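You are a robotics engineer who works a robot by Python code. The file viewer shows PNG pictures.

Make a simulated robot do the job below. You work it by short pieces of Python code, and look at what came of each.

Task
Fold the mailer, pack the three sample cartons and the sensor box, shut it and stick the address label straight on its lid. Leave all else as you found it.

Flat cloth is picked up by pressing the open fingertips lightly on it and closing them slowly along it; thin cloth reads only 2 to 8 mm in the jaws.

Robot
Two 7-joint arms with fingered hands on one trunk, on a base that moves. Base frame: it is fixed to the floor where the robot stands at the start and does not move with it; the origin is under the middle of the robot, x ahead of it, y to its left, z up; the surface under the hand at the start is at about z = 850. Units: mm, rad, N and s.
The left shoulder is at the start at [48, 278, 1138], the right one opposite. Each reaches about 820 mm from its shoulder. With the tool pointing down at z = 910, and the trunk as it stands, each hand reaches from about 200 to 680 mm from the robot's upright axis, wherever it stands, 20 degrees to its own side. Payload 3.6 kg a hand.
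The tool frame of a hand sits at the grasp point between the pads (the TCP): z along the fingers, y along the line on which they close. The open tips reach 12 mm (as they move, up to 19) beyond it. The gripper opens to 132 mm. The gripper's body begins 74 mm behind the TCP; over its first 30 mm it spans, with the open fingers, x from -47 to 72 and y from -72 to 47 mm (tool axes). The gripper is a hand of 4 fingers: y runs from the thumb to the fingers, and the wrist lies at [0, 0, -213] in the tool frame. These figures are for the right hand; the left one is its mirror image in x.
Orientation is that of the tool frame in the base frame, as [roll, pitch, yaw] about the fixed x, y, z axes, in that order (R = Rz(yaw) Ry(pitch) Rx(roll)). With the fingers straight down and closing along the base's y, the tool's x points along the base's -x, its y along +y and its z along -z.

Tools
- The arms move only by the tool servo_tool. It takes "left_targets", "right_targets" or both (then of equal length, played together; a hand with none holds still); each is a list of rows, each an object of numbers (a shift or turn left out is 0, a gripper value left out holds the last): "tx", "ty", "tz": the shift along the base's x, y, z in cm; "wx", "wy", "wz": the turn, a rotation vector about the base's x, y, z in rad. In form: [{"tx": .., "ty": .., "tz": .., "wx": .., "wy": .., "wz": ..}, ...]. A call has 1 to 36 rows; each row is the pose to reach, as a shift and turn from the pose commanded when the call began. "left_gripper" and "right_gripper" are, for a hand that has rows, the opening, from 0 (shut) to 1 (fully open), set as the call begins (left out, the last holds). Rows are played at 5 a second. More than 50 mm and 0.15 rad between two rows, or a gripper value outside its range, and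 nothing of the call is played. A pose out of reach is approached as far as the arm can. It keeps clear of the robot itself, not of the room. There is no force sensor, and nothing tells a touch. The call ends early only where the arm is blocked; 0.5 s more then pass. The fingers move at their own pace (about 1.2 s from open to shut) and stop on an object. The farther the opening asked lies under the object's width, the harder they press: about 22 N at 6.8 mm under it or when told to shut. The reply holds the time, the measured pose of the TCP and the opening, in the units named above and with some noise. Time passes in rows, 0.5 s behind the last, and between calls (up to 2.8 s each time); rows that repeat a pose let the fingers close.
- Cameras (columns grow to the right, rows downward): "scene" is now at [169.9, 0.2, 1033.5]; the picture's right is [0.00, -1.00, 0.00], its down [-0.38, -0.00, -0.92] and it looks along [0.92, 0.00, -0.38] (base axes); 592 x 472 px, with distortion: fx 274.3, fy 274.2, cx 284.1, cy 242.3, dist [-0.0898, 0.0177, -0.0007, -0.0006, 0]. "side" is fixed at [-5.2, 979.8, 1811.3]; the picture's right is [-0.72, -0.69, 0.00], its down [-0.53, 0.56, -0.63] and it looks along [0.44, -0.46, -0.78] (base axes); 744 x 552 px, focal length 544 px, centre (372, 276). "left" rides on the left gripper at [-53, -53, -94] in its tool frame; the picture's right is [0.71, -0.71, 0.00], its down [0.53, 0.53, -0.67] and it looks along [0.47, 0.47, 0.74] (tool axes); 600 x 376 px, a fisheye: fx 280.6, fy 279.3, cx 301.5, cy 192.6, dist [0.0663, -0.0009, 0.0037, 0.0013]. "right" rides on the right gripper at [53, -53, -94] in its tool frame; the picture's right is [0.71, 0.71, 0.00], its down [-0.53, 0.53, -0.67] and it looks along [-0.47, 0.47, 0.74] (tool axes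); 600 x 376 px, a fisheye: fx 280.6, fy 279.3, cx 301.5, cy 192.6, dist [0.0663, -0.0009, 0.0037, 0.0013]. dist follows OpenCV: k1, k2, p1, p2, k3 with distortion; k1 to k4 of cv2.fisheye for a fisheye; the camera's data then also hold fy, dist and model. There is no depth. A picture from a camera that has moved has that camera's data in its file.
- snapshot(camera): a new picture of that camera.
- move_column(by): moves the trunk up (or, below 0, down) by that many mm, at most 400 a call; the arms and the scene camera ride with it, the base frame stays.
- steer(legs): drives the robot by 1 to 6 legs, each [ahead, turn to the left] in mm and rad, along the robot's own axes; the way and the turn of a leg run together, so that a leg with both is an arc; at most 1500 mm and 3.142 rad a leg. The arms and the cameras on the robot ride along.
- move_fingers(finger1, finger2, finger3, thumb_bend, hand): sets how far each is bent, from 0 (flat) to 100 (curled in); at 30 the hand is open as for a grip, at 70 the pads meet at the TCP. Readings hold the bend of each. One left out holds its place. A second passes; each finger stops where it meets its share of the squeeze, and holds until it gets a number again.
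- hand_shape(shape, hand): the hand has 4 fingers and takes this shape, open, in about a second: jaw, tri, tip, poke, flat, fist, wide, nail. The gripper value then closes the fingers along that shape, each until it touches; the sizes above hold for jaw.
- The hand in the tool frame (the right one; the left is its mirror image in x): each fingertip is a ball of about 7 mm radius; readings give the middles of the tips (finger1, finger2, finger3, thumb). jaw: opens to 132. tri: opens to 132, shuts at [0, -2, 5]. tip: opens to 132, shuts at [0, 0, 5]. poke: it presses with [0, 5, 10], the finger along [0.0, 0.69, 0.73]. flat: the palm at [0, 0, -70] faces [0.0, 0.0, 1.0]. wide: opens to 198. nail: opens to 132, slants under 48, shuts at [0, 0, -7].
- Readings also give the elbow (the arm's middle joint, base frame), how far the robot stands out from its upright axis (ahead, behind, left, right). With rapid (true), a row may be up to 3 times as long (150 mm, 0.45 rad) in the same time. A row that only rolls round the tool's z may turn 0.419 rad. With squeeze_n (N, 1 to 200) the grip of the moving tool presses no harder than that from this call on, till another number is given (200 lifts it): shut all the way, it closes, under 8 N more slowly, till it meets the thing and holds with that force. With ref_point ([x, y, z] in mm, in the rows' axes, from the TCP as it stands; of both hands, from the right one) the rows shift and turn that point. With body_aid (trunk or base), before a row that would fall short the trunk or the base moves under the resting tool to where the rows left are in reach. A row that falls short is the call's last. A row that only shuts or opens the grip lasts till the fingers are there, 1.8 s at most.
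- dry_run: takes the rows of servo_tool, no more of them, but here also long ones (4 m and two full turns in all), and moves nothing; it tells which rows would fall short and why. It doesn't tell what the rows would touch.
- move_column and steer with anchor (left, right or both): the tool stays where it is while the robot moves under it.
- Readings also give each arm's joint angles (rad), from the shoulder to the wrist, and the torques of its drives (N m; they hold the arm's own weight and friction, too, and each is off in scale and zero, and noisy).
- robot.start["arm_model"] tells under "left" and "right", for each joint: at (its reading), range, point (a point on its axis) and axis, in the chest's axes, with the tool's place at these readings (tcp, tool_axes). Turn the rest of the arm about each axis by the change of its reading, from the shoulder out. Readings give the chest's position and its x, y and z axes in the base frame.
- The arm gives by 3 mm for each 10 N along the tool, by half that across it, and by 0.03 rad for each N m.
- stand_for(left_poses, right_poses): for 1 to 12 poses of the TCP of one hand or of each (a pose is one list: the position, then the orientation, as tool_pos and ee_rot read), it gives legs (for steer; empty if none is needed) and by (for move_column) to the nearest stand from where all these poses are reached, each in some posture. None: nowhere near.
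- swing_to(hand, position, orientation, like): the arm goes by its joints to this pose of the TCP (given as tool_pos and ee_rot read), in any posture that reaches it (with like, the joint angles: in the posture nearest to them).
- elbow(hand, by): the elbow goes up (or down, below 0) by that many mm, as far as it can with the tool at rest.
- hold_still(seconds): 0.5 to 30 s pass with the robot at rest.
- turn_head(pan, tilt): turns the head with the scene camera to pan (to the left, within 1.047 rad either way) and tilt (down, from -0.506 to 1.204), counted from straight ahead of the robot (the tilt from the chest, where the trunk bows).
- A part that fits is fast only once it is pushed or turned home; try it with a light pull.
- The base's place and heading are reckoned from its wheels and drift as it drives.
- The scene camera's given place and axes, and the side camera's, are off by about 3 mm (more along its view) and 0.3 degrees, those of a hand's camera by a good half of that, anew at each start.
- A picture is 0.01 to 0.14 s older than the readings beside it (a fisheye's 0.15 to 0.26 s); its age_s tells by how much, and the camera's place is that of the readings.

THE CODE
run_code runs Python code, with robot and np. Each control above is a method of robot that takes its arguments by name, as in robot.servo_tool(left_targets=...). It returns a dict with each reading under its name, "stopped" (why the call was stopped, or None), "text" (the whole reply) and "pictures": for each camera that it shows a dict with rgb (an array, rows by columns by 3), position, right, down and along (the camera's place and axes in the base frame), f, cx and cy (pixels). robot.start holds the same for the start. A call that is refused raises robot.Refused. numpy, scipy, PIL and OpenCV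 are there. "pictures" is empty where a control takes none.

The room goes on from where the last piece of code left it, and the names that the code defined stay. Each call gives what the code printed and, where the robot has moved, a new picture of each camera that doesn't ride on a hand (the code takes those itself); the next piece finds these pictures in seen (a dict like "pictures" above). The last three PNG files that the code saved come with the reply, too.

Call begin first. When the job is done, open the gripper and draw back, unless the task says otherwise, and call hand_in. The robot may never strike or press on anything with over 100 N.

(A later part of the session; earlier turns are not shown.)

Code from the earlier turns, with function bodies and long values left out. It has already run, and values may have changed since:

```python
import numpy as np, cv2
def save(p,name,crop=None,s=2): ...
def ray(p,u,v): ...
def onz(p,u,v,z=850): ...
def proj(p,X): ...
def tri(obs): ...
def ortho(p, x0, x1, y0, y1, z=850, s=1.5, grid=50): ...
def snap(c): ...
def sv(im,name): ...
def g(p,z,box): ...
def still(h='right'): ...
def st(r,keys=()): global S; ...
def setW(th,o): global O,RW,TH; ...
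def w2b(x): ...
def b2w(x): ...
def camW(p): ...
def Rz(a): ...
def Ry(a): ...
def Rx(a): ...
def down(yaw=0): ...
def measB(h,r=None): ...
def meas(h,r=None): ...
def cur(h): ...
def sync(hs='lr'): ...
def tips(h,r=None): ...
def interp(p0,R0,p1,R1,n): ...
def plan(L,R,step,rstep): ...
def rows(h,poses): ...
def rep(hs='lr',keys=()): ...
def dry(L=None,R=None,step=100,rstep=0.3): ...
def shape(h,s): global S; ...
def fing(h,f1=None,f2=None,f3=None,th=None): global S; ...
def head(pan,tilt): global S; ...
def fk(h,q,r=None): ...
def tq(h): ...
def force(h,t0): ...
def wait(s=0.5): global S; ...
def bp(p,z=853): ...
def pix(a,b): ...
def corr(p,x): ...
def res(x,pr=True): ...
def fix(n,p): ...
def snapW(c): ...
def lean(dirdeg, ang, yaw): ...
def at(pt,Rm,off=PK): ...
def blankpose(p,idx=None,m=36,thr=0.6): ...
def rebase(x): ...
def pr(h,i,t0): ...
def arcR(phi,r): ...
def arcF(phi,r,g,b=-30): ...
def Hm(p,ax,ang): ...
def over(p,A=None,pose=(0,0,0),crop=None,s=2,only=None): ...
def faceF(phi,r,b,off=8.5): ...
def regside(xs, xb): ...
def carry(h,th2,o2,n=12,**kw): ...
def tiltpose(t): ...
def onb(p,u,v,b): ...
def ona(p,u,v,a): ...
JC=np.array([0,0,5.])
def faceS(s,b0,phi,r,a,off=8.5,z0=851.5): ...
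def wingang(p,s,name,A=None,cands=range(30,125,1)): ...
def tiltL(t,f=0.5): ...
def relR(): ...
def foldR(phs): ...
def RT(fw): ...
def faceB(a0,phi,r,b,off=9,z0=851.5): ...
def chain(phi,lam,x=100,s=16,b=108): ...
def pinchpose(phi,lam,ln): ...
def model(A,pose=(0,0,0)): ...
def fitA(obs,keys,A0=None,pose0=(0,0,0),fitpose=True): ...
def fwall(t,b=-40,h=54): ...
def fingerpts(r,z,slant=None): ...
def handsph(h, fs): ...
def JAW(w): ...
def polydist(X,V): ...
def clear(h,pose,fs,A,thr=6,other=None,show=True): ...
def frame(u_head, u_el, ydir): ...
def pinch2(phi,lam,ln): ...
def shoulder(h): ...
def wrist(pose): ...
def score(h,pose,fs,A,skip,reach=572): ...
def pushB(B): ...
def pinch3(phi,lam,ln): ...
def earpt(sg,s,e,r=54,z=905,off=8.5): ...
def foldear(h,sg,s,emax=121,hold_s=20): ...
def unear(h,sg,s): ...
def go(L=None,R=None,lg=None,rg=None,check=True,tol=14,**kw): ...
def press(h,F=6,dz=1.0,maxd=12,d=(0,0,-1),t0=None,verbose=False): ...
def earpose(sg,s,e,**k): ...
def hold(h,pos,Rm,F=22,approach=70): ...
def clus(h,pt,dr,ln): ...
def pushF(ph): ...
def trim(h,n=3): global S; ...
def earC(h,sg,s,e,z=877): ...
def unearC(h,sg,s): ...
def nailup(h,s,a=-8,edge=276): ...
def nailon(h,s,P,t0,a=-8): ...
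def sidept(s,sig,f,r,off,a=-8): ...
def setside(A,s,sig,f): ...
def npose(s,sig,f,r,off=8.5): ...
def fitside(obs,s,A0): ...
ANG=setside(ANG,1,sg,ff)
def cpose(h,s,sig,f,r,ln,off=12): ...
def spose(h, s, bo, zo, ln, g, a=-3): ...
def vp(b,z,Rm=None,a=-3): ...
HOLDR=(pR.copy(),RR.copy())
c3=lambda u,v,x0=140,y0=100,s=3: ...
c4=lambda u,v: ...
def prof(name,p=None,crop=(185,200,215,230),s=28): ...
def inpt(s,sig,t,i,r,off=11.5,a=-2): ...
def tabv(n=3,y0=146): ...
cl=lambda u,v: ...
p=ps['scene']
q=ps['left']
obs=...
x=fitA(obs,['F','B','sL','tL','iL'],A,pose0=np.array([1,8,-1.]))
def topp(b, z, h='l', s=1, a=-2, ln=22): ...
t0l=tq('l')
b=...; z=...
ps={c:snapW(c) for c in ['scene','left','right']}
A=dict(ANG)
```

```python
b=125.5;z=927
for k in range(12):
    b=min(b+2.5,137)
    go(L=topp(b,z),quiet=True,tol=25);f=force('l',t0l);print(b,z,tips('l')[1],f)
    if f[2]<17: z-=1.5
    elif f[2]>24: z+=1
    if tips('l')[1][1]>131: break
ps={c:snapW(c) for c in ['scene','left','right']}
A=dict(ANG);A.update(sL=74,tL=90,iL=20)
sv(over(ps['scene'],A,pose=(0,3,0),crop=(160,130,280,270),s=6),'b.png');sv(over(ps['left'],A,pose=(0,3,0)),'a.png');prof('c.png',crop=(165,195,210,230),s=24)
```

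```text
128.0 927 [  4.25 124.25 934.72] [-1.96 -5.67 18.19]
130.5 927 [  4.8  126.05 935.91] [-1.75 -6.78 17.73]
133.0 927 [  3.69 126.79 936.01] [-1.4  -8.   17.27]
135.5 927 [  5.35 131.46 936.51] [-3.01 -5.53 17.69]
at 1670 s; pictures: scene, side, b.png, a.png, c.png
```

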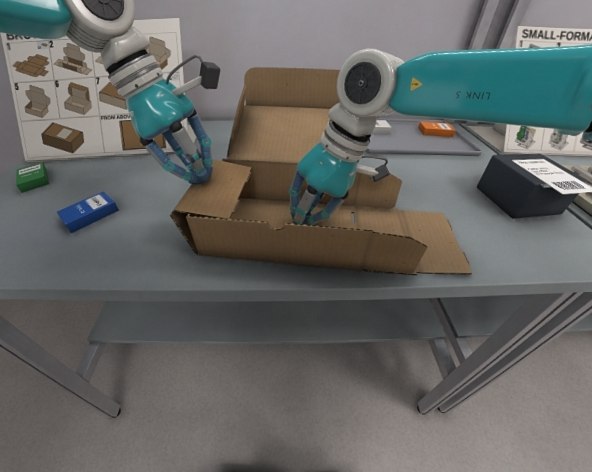

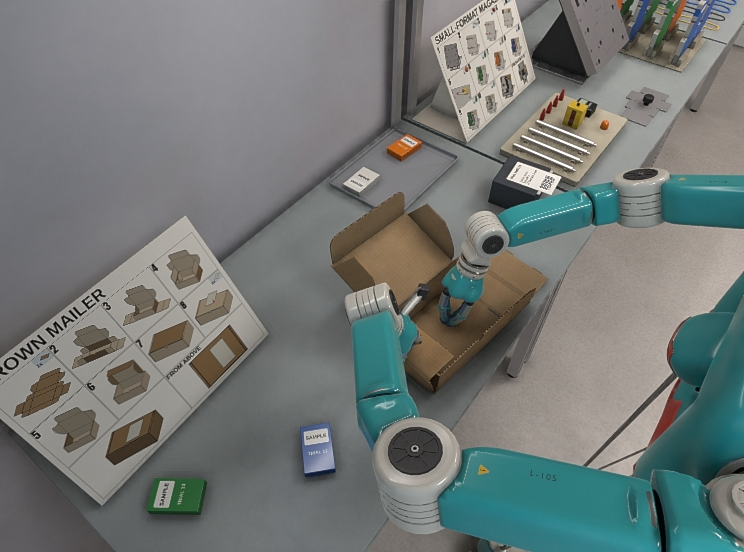

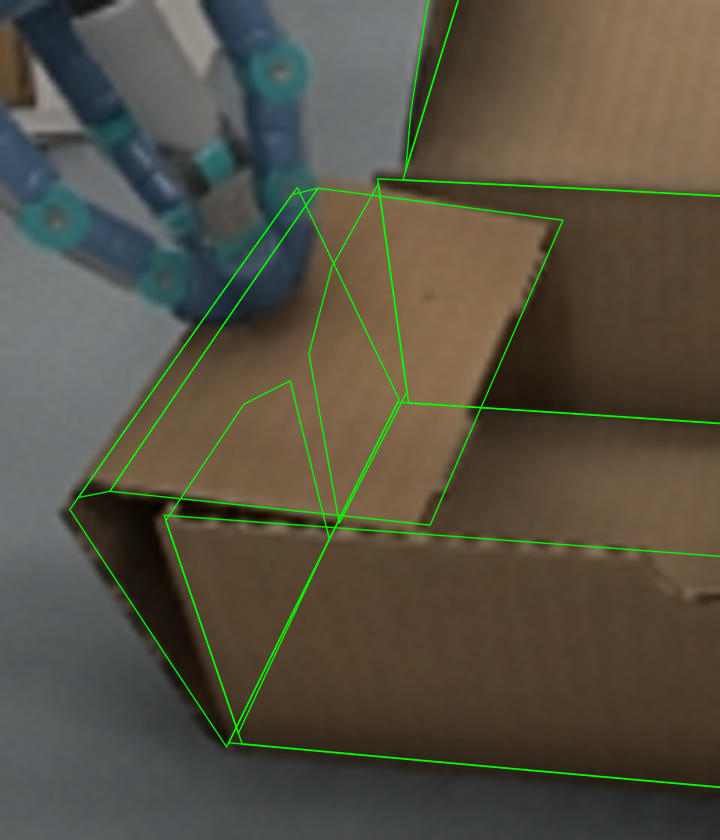

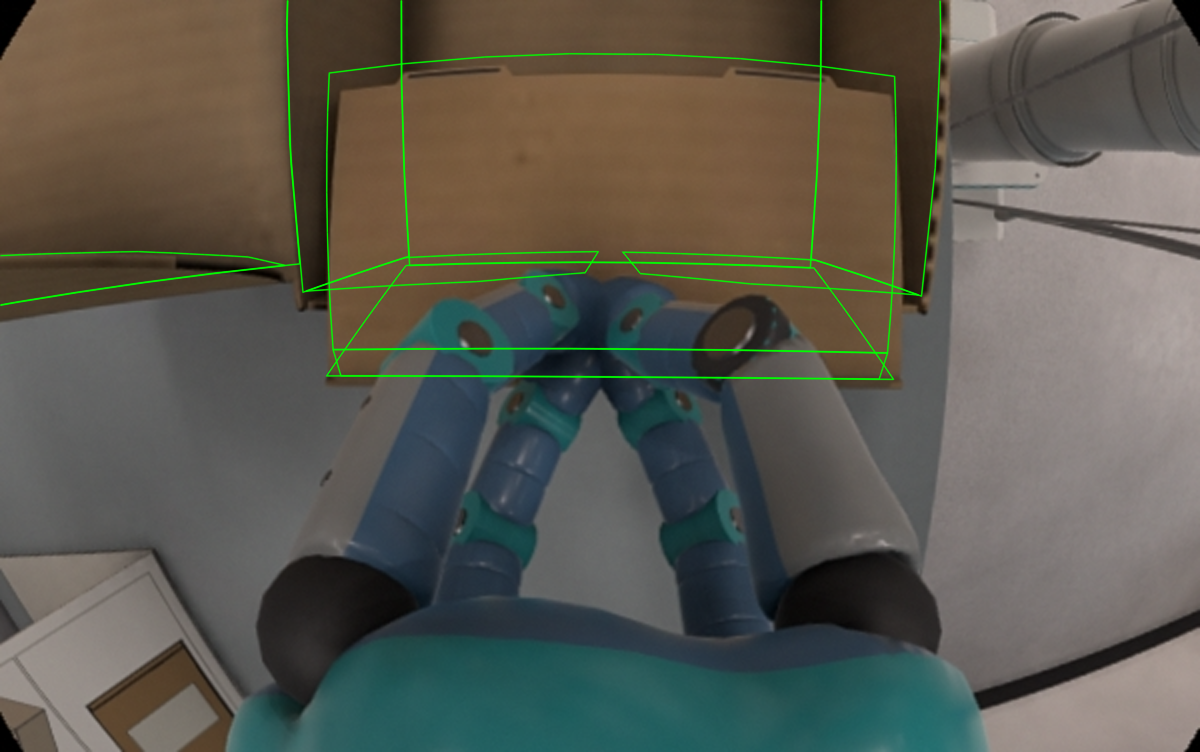

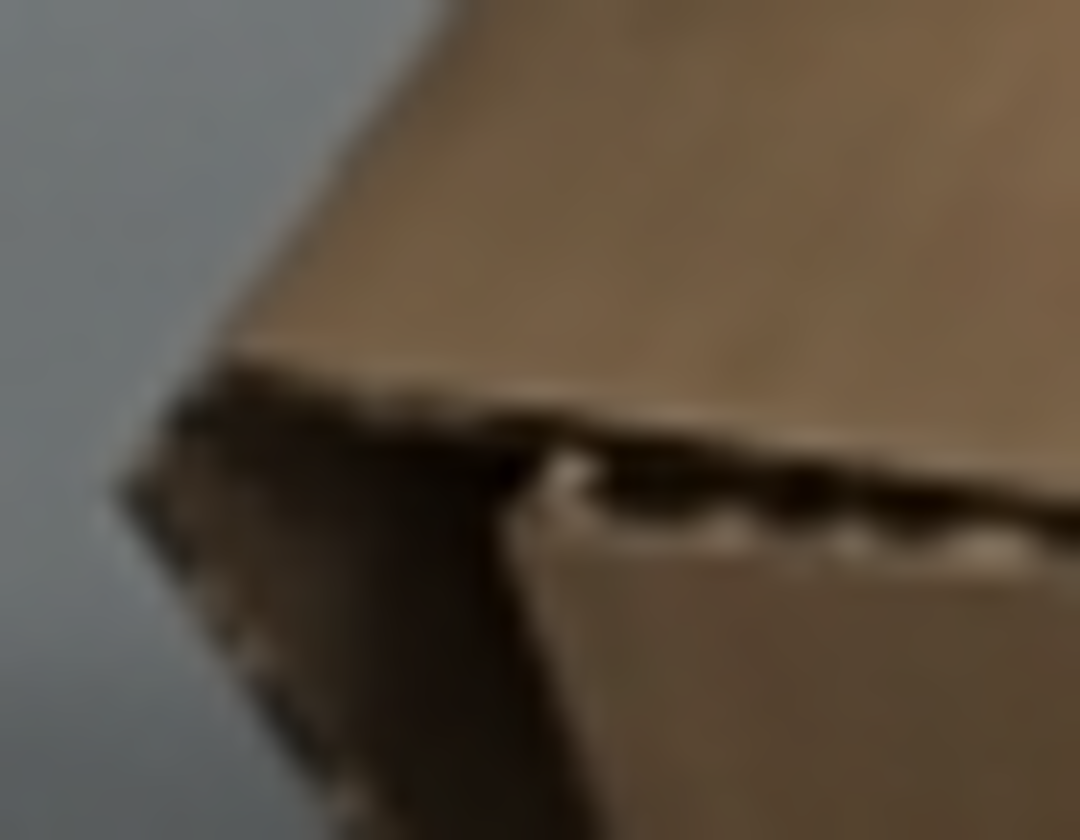

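```python
go(L=[topp(133,938),topp(140,965)],step=4,quiet=True,hold=2)
ps={c:snapW(c) for c in ['scene','left','right']}
A=dict(ANG);A.update(sL=73,tL=58,iL=56)
sv(over(ps['scene'],A,pose=(0,4,0),crop=(160,130,280,270),s=6),'b.png');sv(over(ps['left'],A,pose=(0,4,0),crop=(130,0,470,220),s=4),'a.png');prof('c.png',crop=(165,195,210,230),s=24)
```

```text
at 1672 s; pictures: scene, side, b.png, a.png, c.png
```

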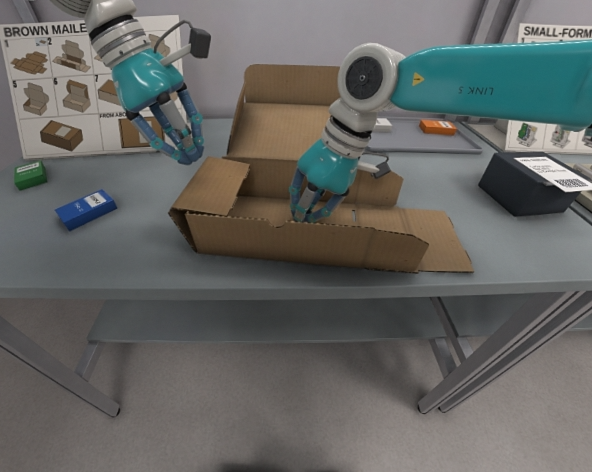

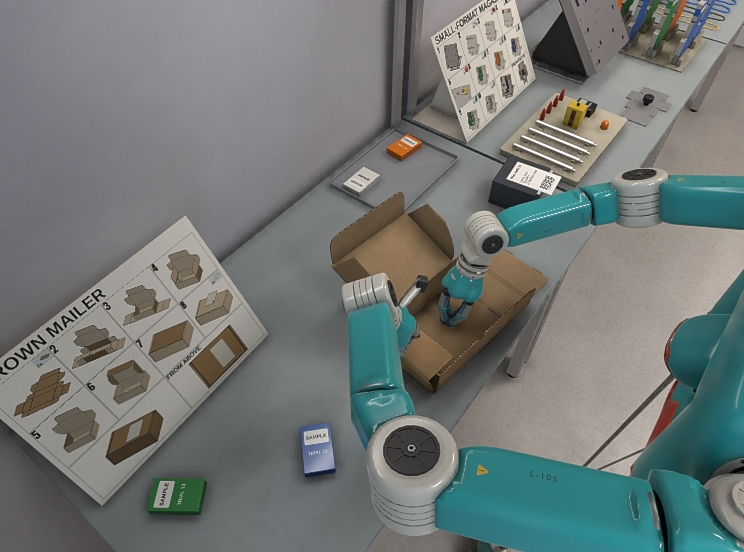

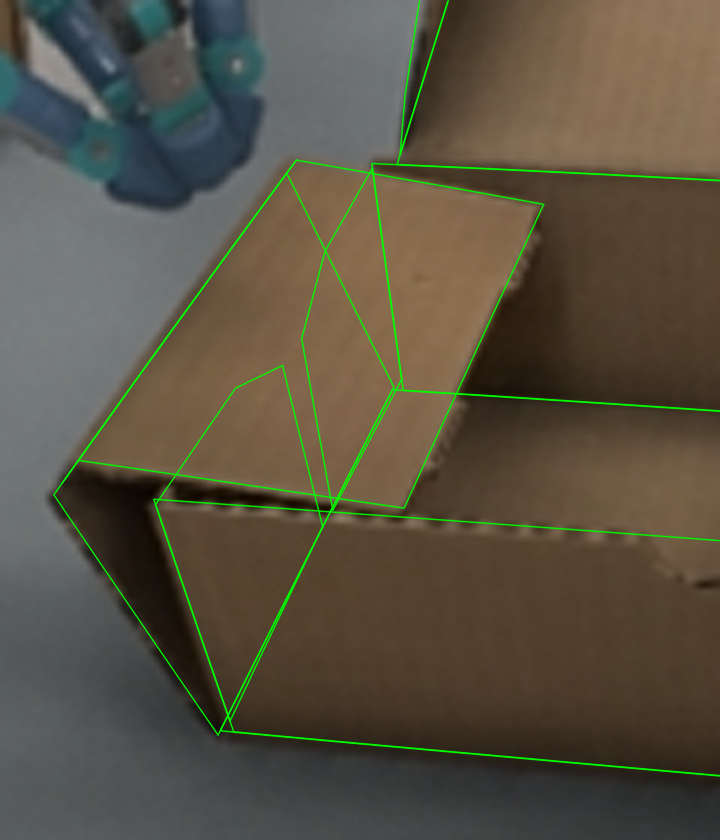

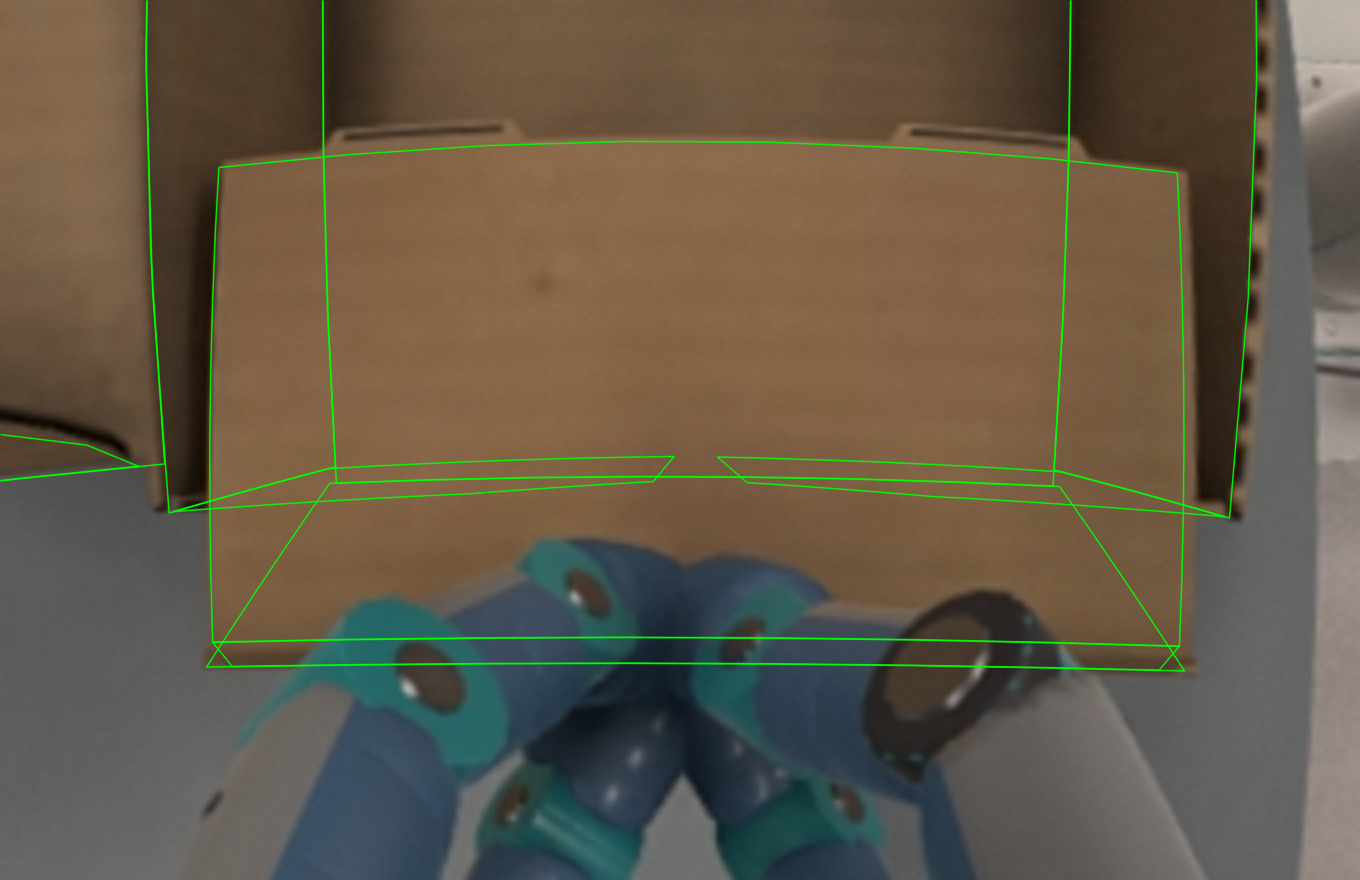

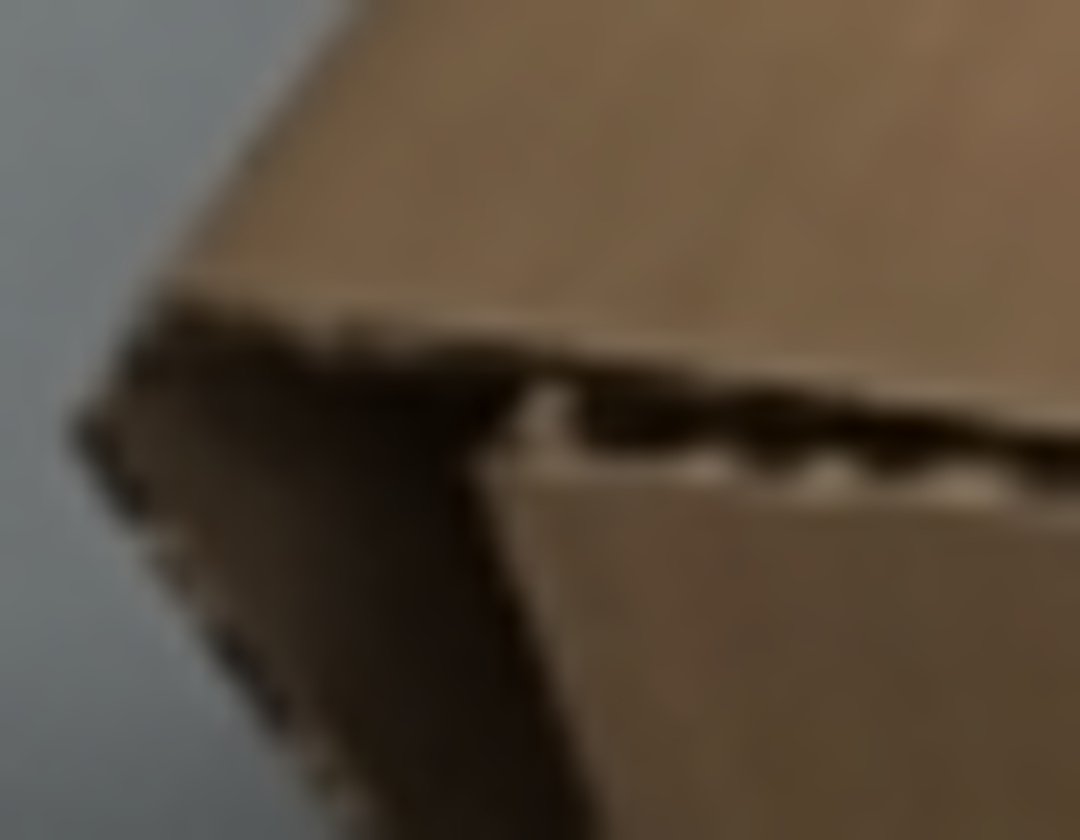

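```python
rebase([0,4,0])
go(L=topp(139,948),step=6,quiet=True);go(L=topp(139,941),step=4,quiet=True,hold=1);t0l=tq('l');print(tips('l')[1:3])
z=939
for k in range(12):
    go(L=topp(139,z),quiet=True,tol=25);f=force('l',t0l);print(z,tips('l')[1],f)
    if f[2]>19 or tips('l')[1][2]<929: break
    z-=2
ps={c:snapW(c) for c in ['scene','left','right']}
A=dict(ANG);A.update(sL=73,tL=85,iL=22)
sv(over(ps['scene'],A,crop=(160,130,280,270),s=6),'b.png');sv(over(ps['left'],A),'a.png');prof('c.png',crop=(160,190,205,230),s=24)
```

```text
[[  3.22 137.57 940.41]
 [ -4.34 136.47 940.19]]
939 [  4.21 137.8  938.71] [ 0.48 -0.55  0.61]
937 [  4.21 138.1  938.41] [-1.01  0.95  4.88]
935 [  4.31 138.2  938.31] [-2.    1.59  7.61]
933 [  3.14 137.25 938.51] [-2.76  1.88 10.92]
931 [  3.13 137.55 938.01] [-3.78  2.56 13.95]
929 [  3.58 139.16 936.91] [-5.59  2.93 15.9 ]
927 [  2.97 139.66 936.61] [-5.33  4.3  18.63]
925 [  3.17 139.96 935.41] [-7.65  5.12 21.59]
at 1679 s; pictures: scene, side, b.png, a.png, c.png
```

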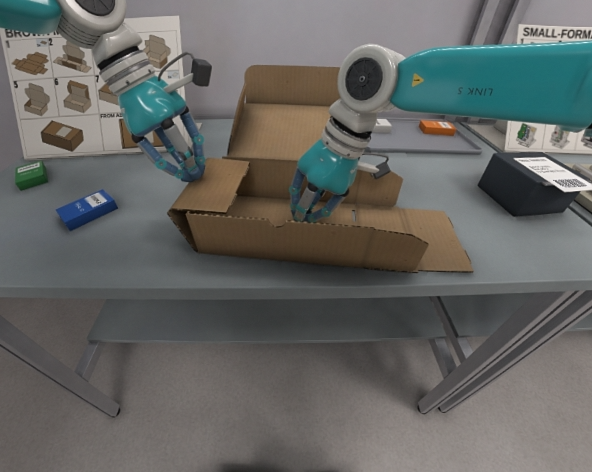

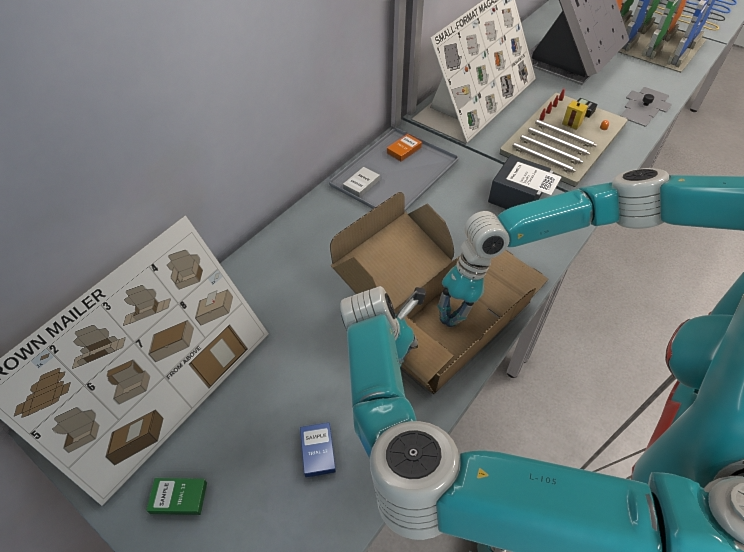

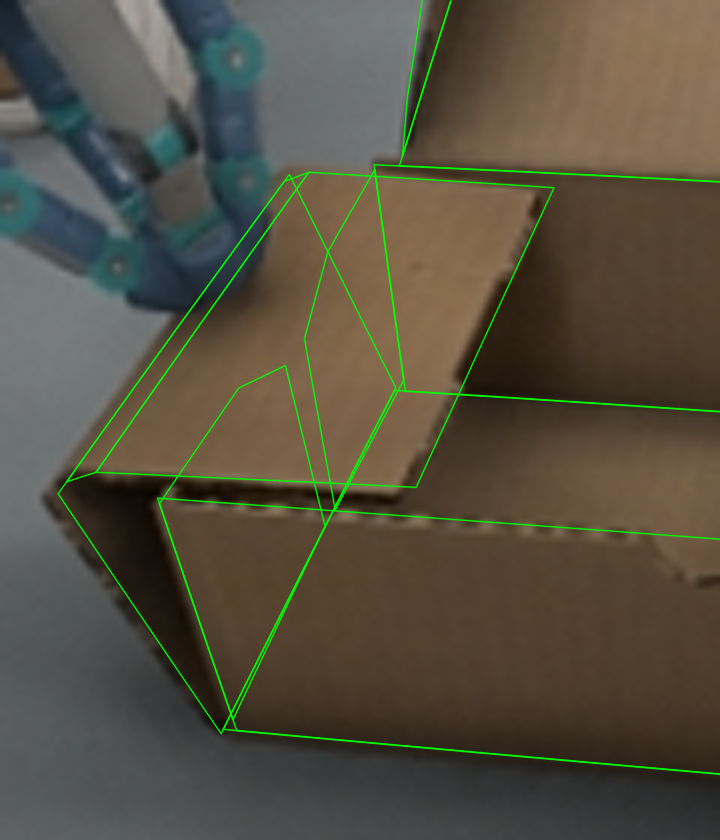

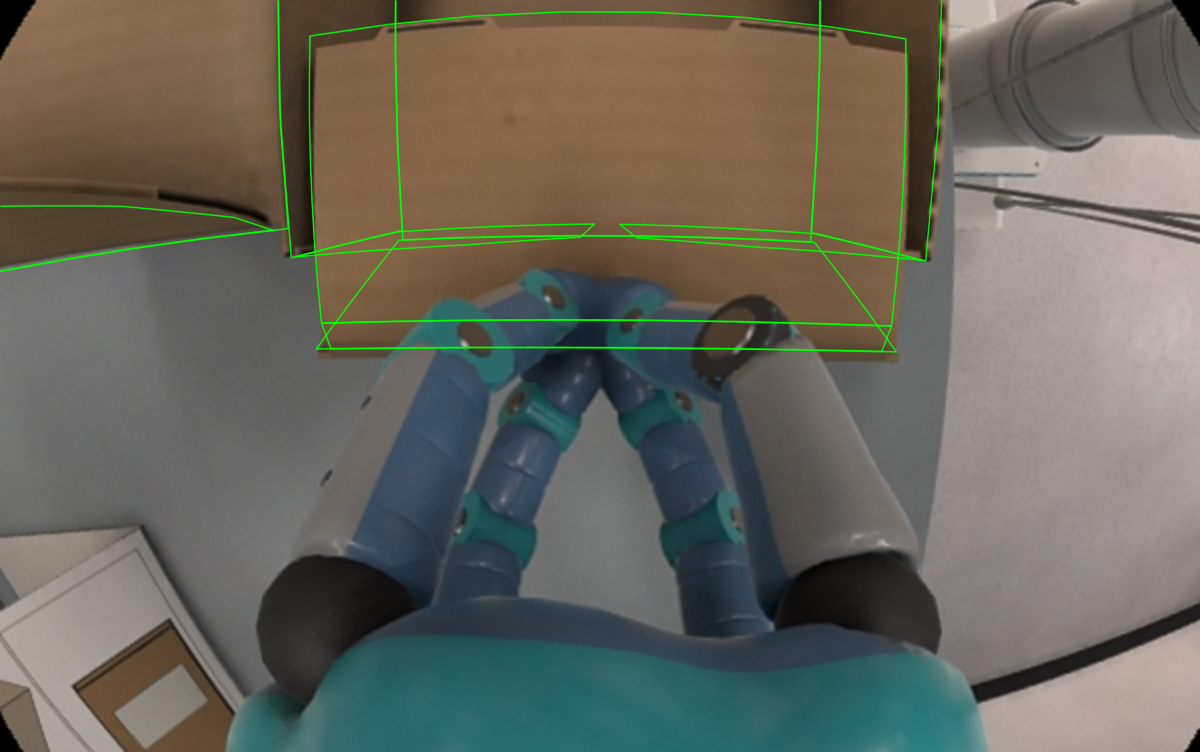

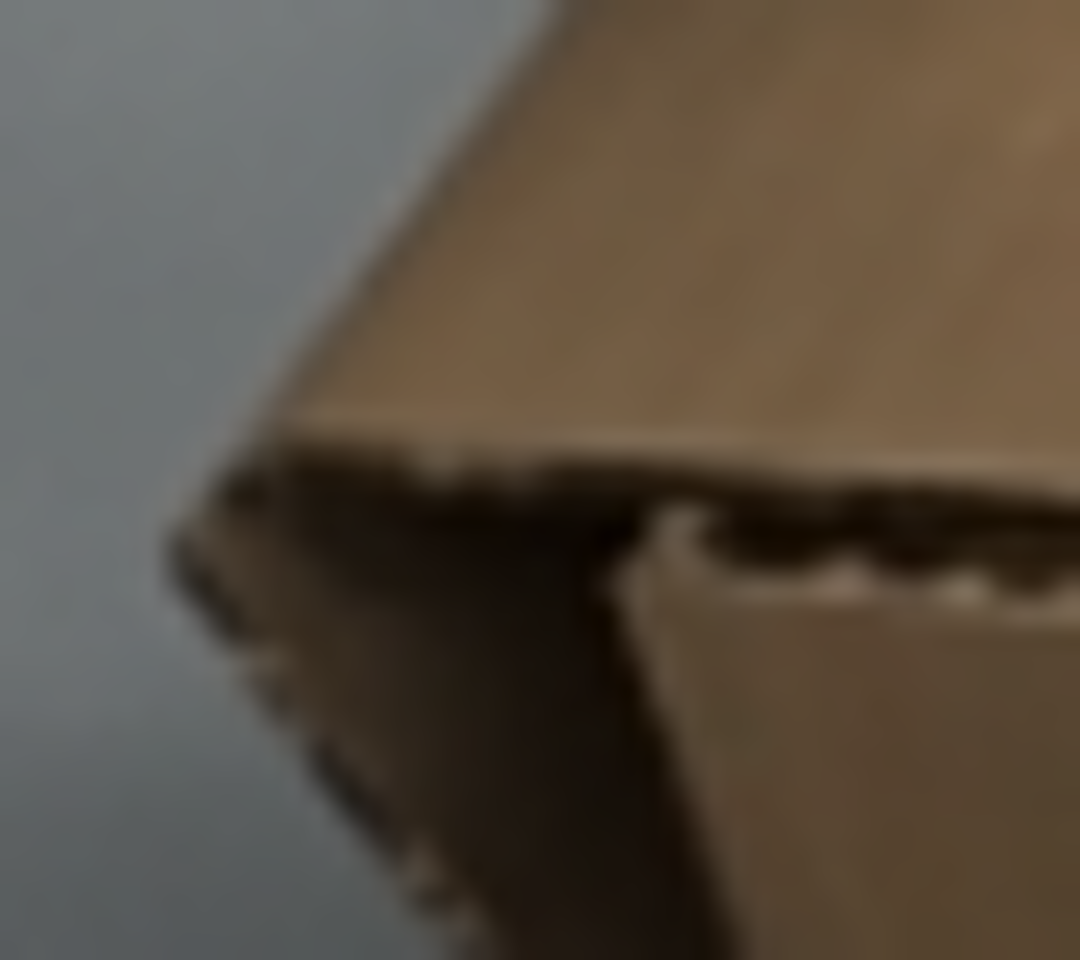

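```python
z=925
for k in range(5):
    wait(7);f=force('l',t0l);print(z,tips('l')[1],f)
    if f[2]<24 and tips('l')[1][2]>930.5:
        z-=2;go(L=topp(138,z),quiet=True,tol=25)
ps={c:snapW(c) for c in ['scene','left','right']}
A=dict(ANG);A.update(sL=72,tL=85,iL=20)
sv(over(ps['scene'],A,crop=(160,130,280,270),s=6),'b.png');sv(over(ps['left'],A),'a.png');prof('c.png',crop=(160,190,205,230),s=24)
```

```text
925 [  2.88 138.85 934.3 ] [-7.03  4.76 19.96]
923 [  3.78 138.99 932.41] [-8.03  6.04 21.34]
921 [  4.1  138.69 930.71] [-6.81  6.23 21.72]
919 [  5.19 139.44 929.52] [-6.96  6.61 23.38]
919 [  5.19 139.44 929.42] [-6.72  6.5  22.87]
at 1716 s; pictures: scene, side, b.png, a.png, c.png
```

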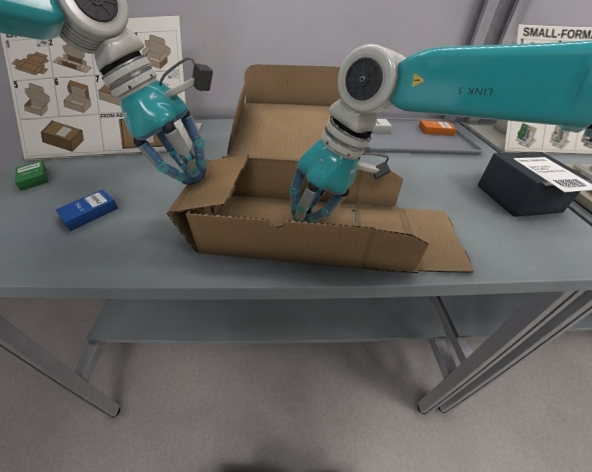

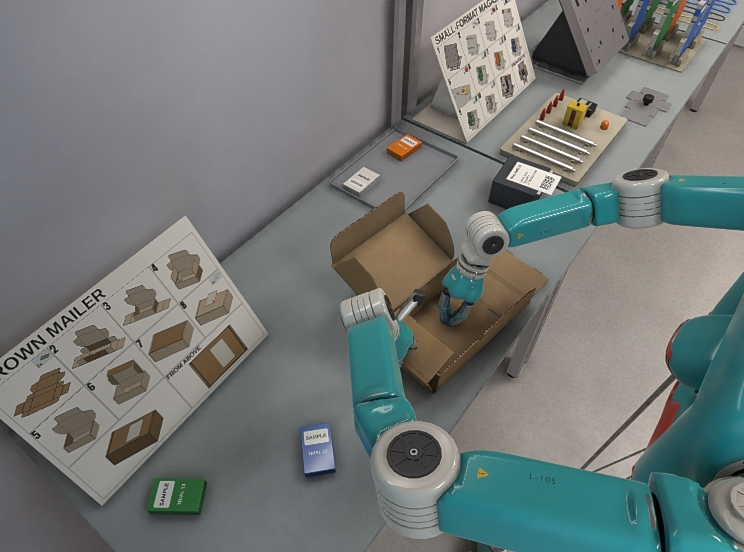

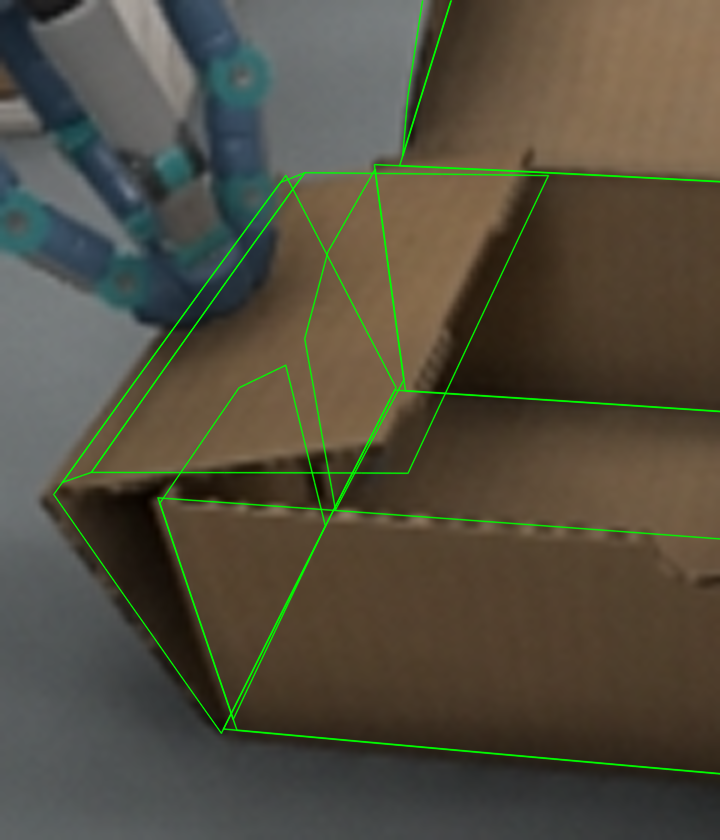

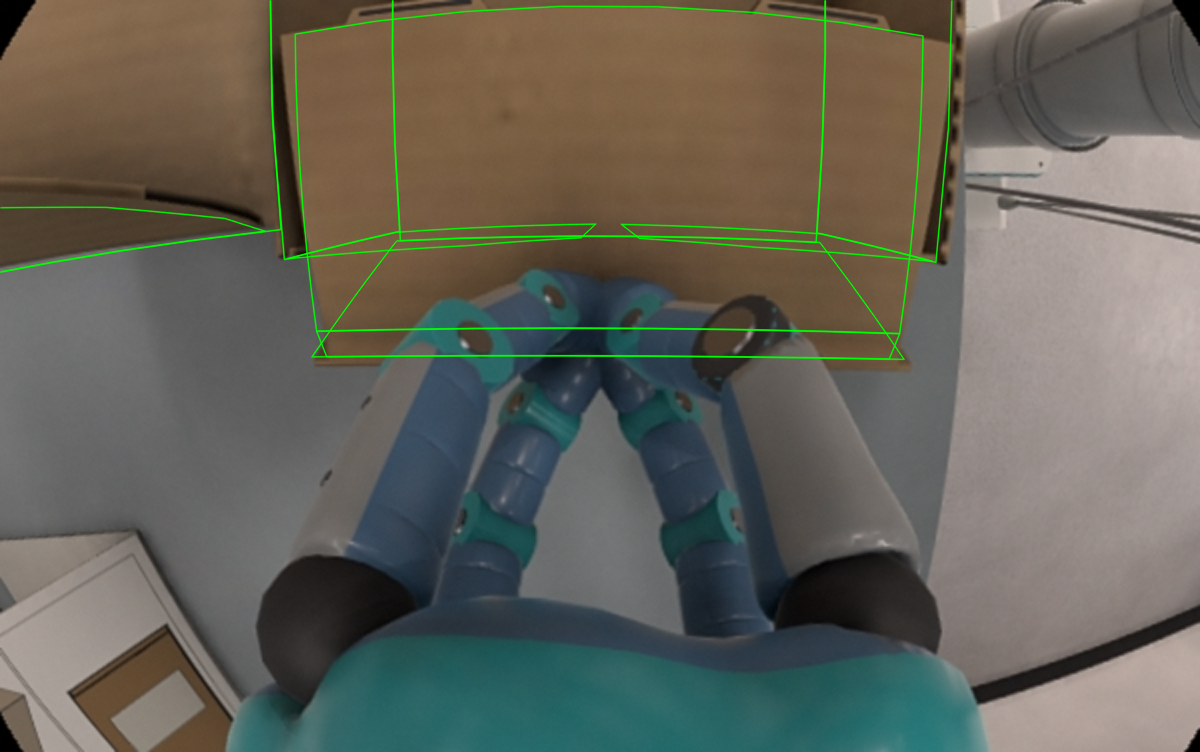

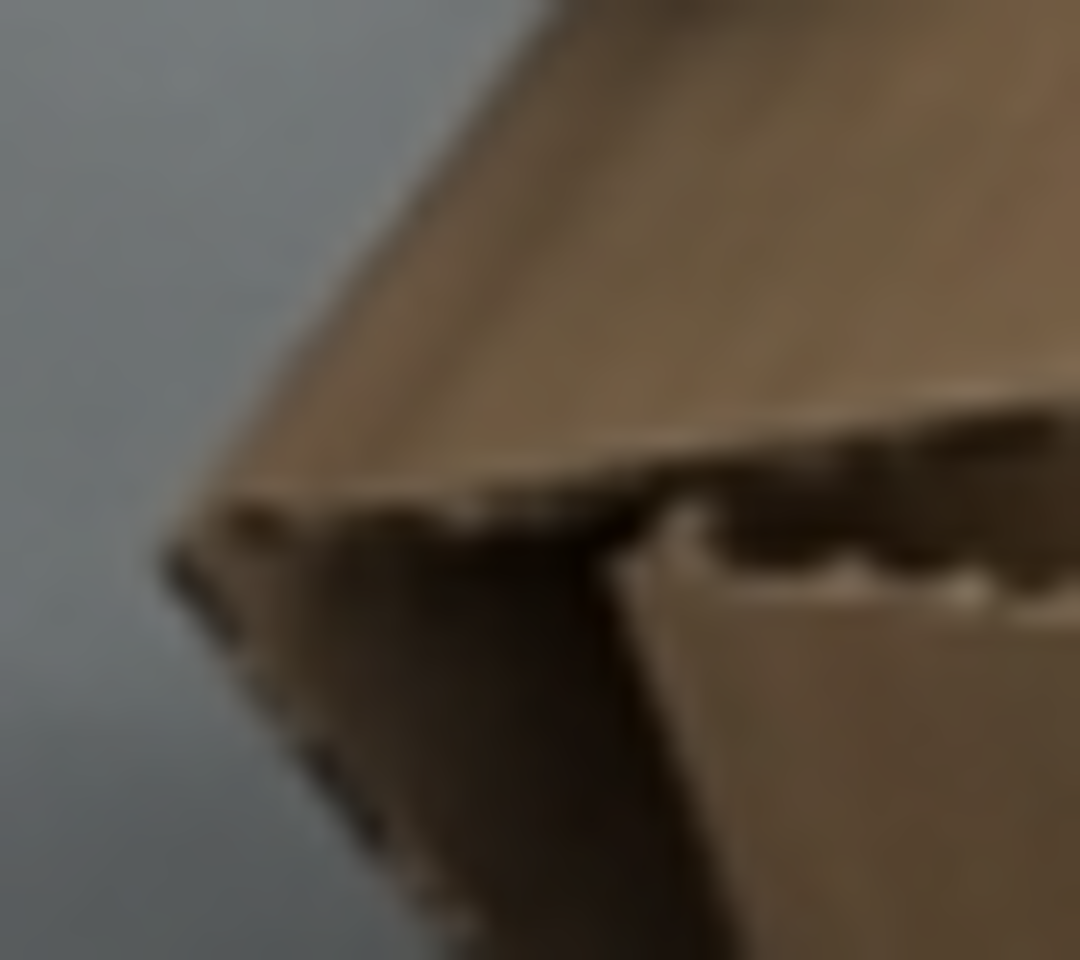

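```python
go(L=[topp(139,938),topp(146,965)],step=4,quiet=True,tol=25)
go(L=spose('l',1,175,965,35,0.6),lg=0.6,step=15,quiet=True,hold=2)
ps={c:snapW(c) for c in ['scene','left']}
A=dict(ANG);A.update(sL=71,tL=90,iL=-8)
sv(over(ps['scene'],A,crop=(160,130,280,270),s=6),'b.png');sv(over(ps['left'],A),'a.png');prof('c.png',crop=(160,190,205,230),s=24)
SP=[((168,915,38,0.6),71,90,-8),((150,912,38,0.6),75,90,-8),((138,910,36,0.6),84,90,-8),((129.5,908,34,0.6),90,90,-8),((129.5,908,20,0.6),90,90,0),((129.5,908,8,0.6),90,90,15),((129.5,904,0,0.6),90,90,33)]
for w,sg_,t_,i_ in SP:
    A.update(sL=sg_,tL=t_,iL=i_);p=spose('l',1,*w);print(w,p[0]);clear('l',p,JAW(w[3]),A,thr=5,other=('r',cur('r'),JAW(0)))
```

```text
(168, 915, 38, 0.6) [ -3.   145.12 939.22]
    {}
(150, 912, 38, 0.6) [ -3.   127.12 936.22]
    {'thtip/iL': 3.4, 'f1tip/iL': 3.4, 'f2tip/sL': 4.8, 'f3tip/sL': 4.8}
(138, 910, 36, 0.6) [ -3.   114.28 933.41]
    {'f2tip/sL': 3.3, 'f3tip/sL': 3.3, 'thtip/iL': 4.7, 'f1tip/iL': 4.7}
(129.5, 908, 34, 0.6) [ -3.   104.98 930.57]
    {'f2tip/sL': 1.0, 'f3tip/sL': 1.0}
(129.5, 908, 20, 0.6) [ -3.   100.25 923.97]
    {'thtip/iL': -4.0, 'f1tip/iL': -4.0, 'f2tip/sL': 1.0, 'f3tip/sL': 1.0}
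(129.5, 908, 8, 0.6) [ -3.    97.57 917.54]
    {'thtip/iL': -4.8, 'f1tip/iL': -4.8, 'f2tip/sL': 1.0, 'f3tip/sL': 1.0, 'f3/sL': 4.9, 'f2/sL': 4.9}
(129.5, 904, 0, 0.6) [ -3.    96.55 909.  ]
    {'thtip/iL': -0.9, 'f1tip/iL': -0.9, 'f2tip/sL': 1.0, 'f3tip/sL': 1.0, 'f3/sL': 2.7, 'f2/sL': 2.7, 'f3/tL': 3.9, 'f2/tL': 3.9}
at 1720 s; pictures: scene, side, b.png, a.png, c.png
```

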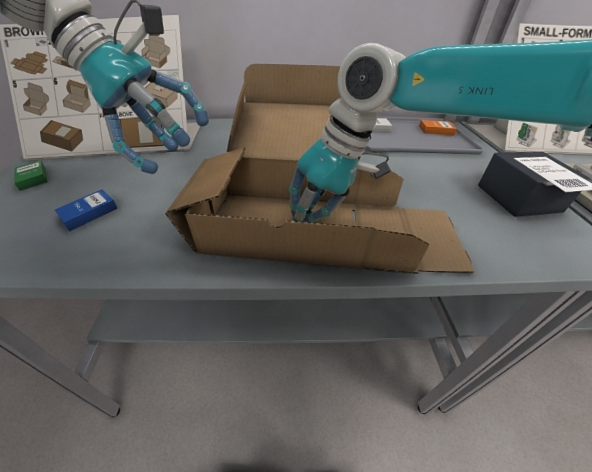

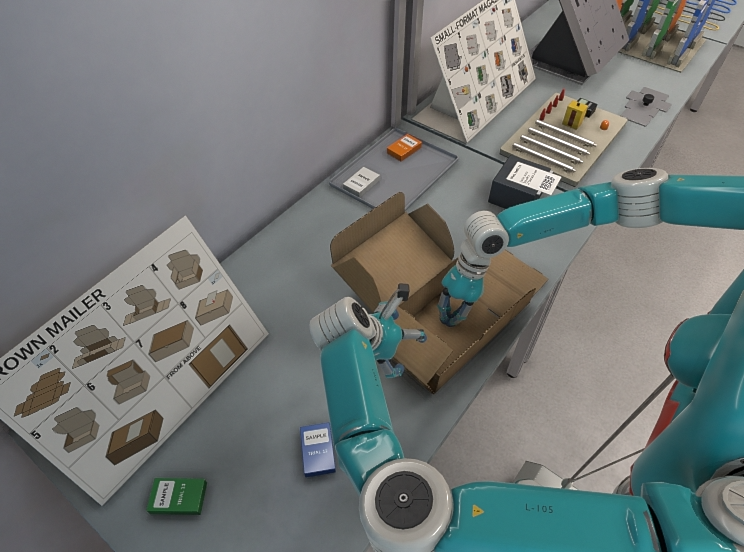

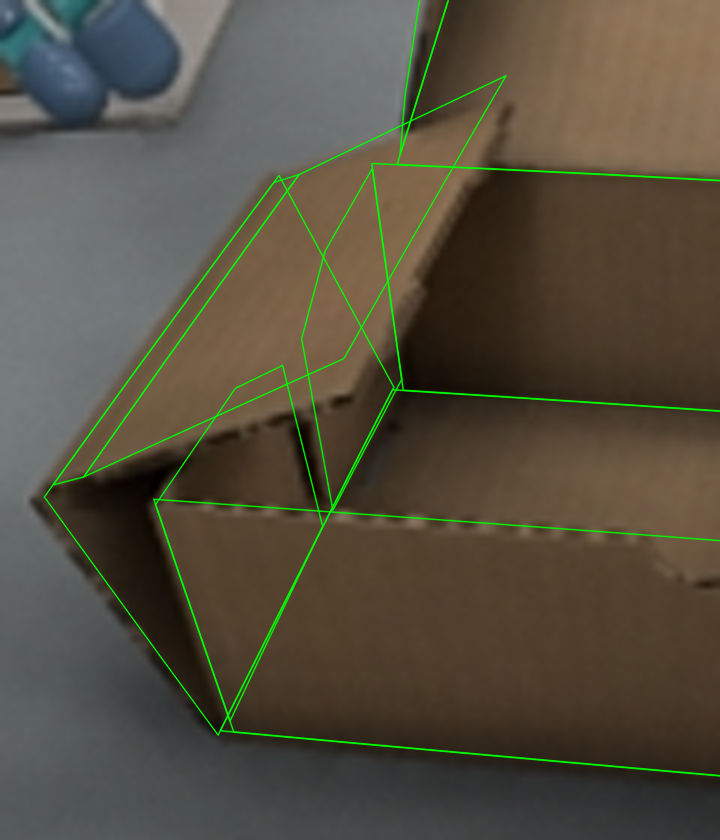

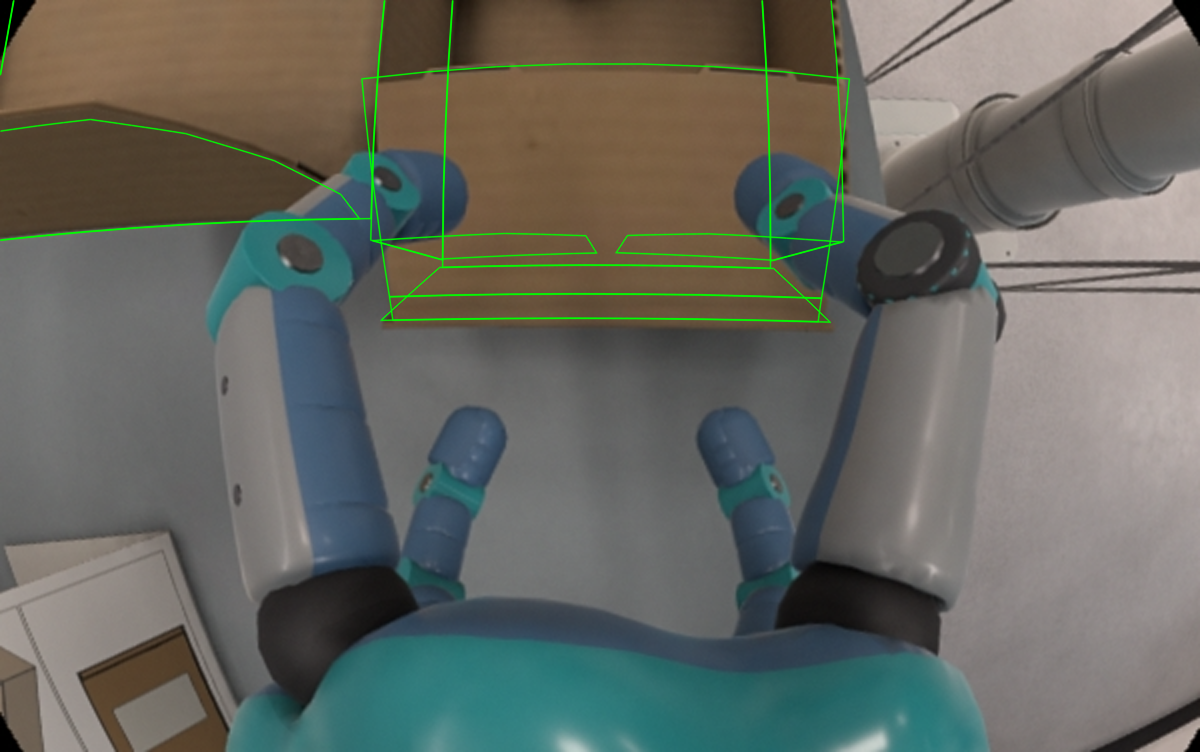

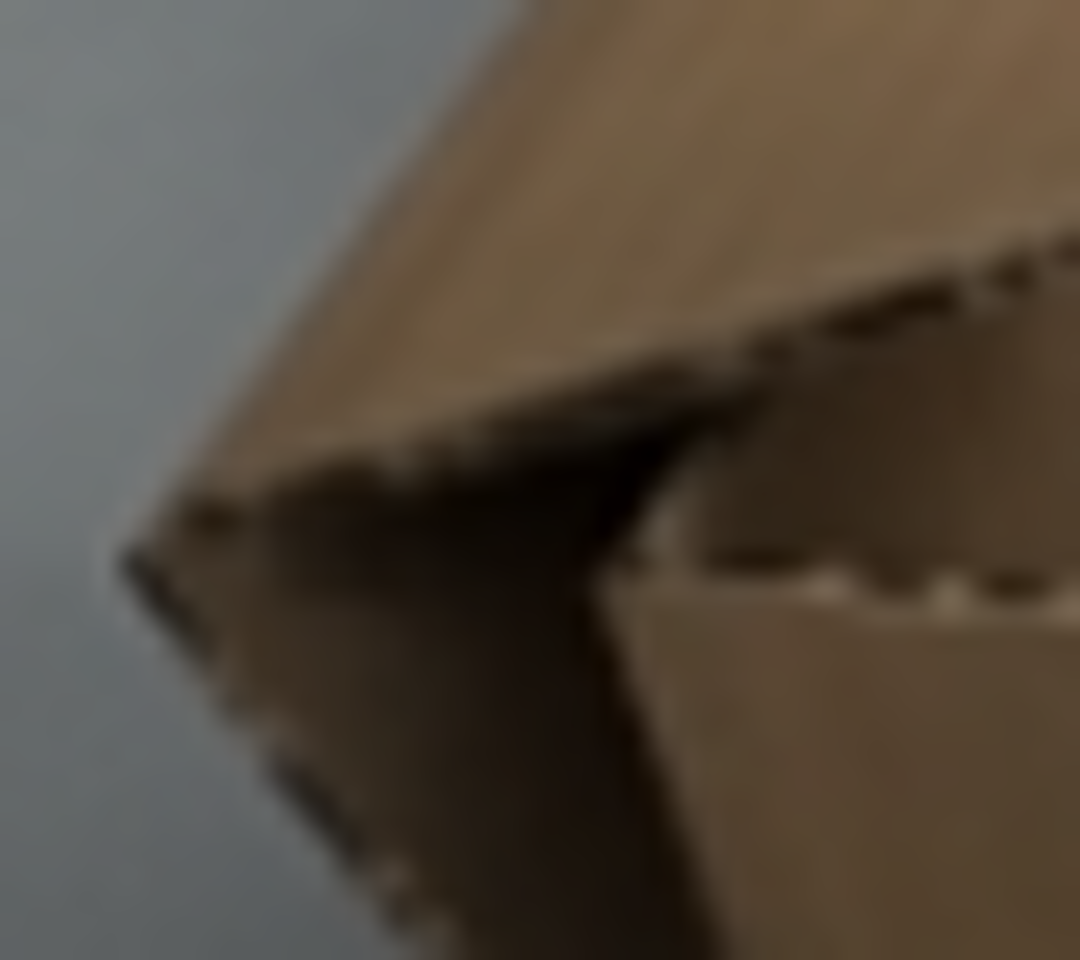

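```python
go(L=spose('l',1,*SP[0][0]),step=8,quiet=True);t0l=tq('l')
for w,*_ in SP[1:]:
    w=(128.5 if w[0]<130 else w[0],)+w[1:]
    go(L=spose('l',1,*w),step=3,rstep=0.06,quiet=True);print(w,tips('l')[1],tips('l')[0],force('l',t0l))
ps={c:snapW(c) for c in ['scene','left']}
A.update(sL=90,tL=90,iL=35)
sv(over(ps['scene'],A,crop=(160,130,280,270),s=6),'b.png');sv(over(ps['left'],A),'a.png');prof('c.png',crop=(175,190,215,230),s=24)
```

```text
(150, 912, 38, 0.6) [ 32.   149.86 912.04] [ 32.58  98.65 951.  ] [-0.58  1.08  0.55]
(138, 910, 36, 0.6) [ 30.53 137.68 911.04] [ 31.14  85.31 948.44] [-0.61  1.22  0.21]
(128.5, 908, 34, 0.6) [ 31.75 131.34 909.52] [ 32.15  76.67 944.55] [-0.62  1.33 -0.2 ]
(128.5, 908, 20, 0.6) [ 32.34 129.2  908.18] [ 33.07  66.89 931.33] [-0.67  1.08  0.49]
(128.5, 908, 8, 0.6) [ 31.68 128.56 906.51] [ 30.92  63.99 916.98] [-1.26  0.92  1.8 ]
(128.5, 904, 0, 0.6) [ 29.99 127.69 905.01] [ 32.    61.93 904.98] [-1.42 -0.29  1.61]
at 1730 s; pictures: scene, side, b.png, a.png, c.png
```

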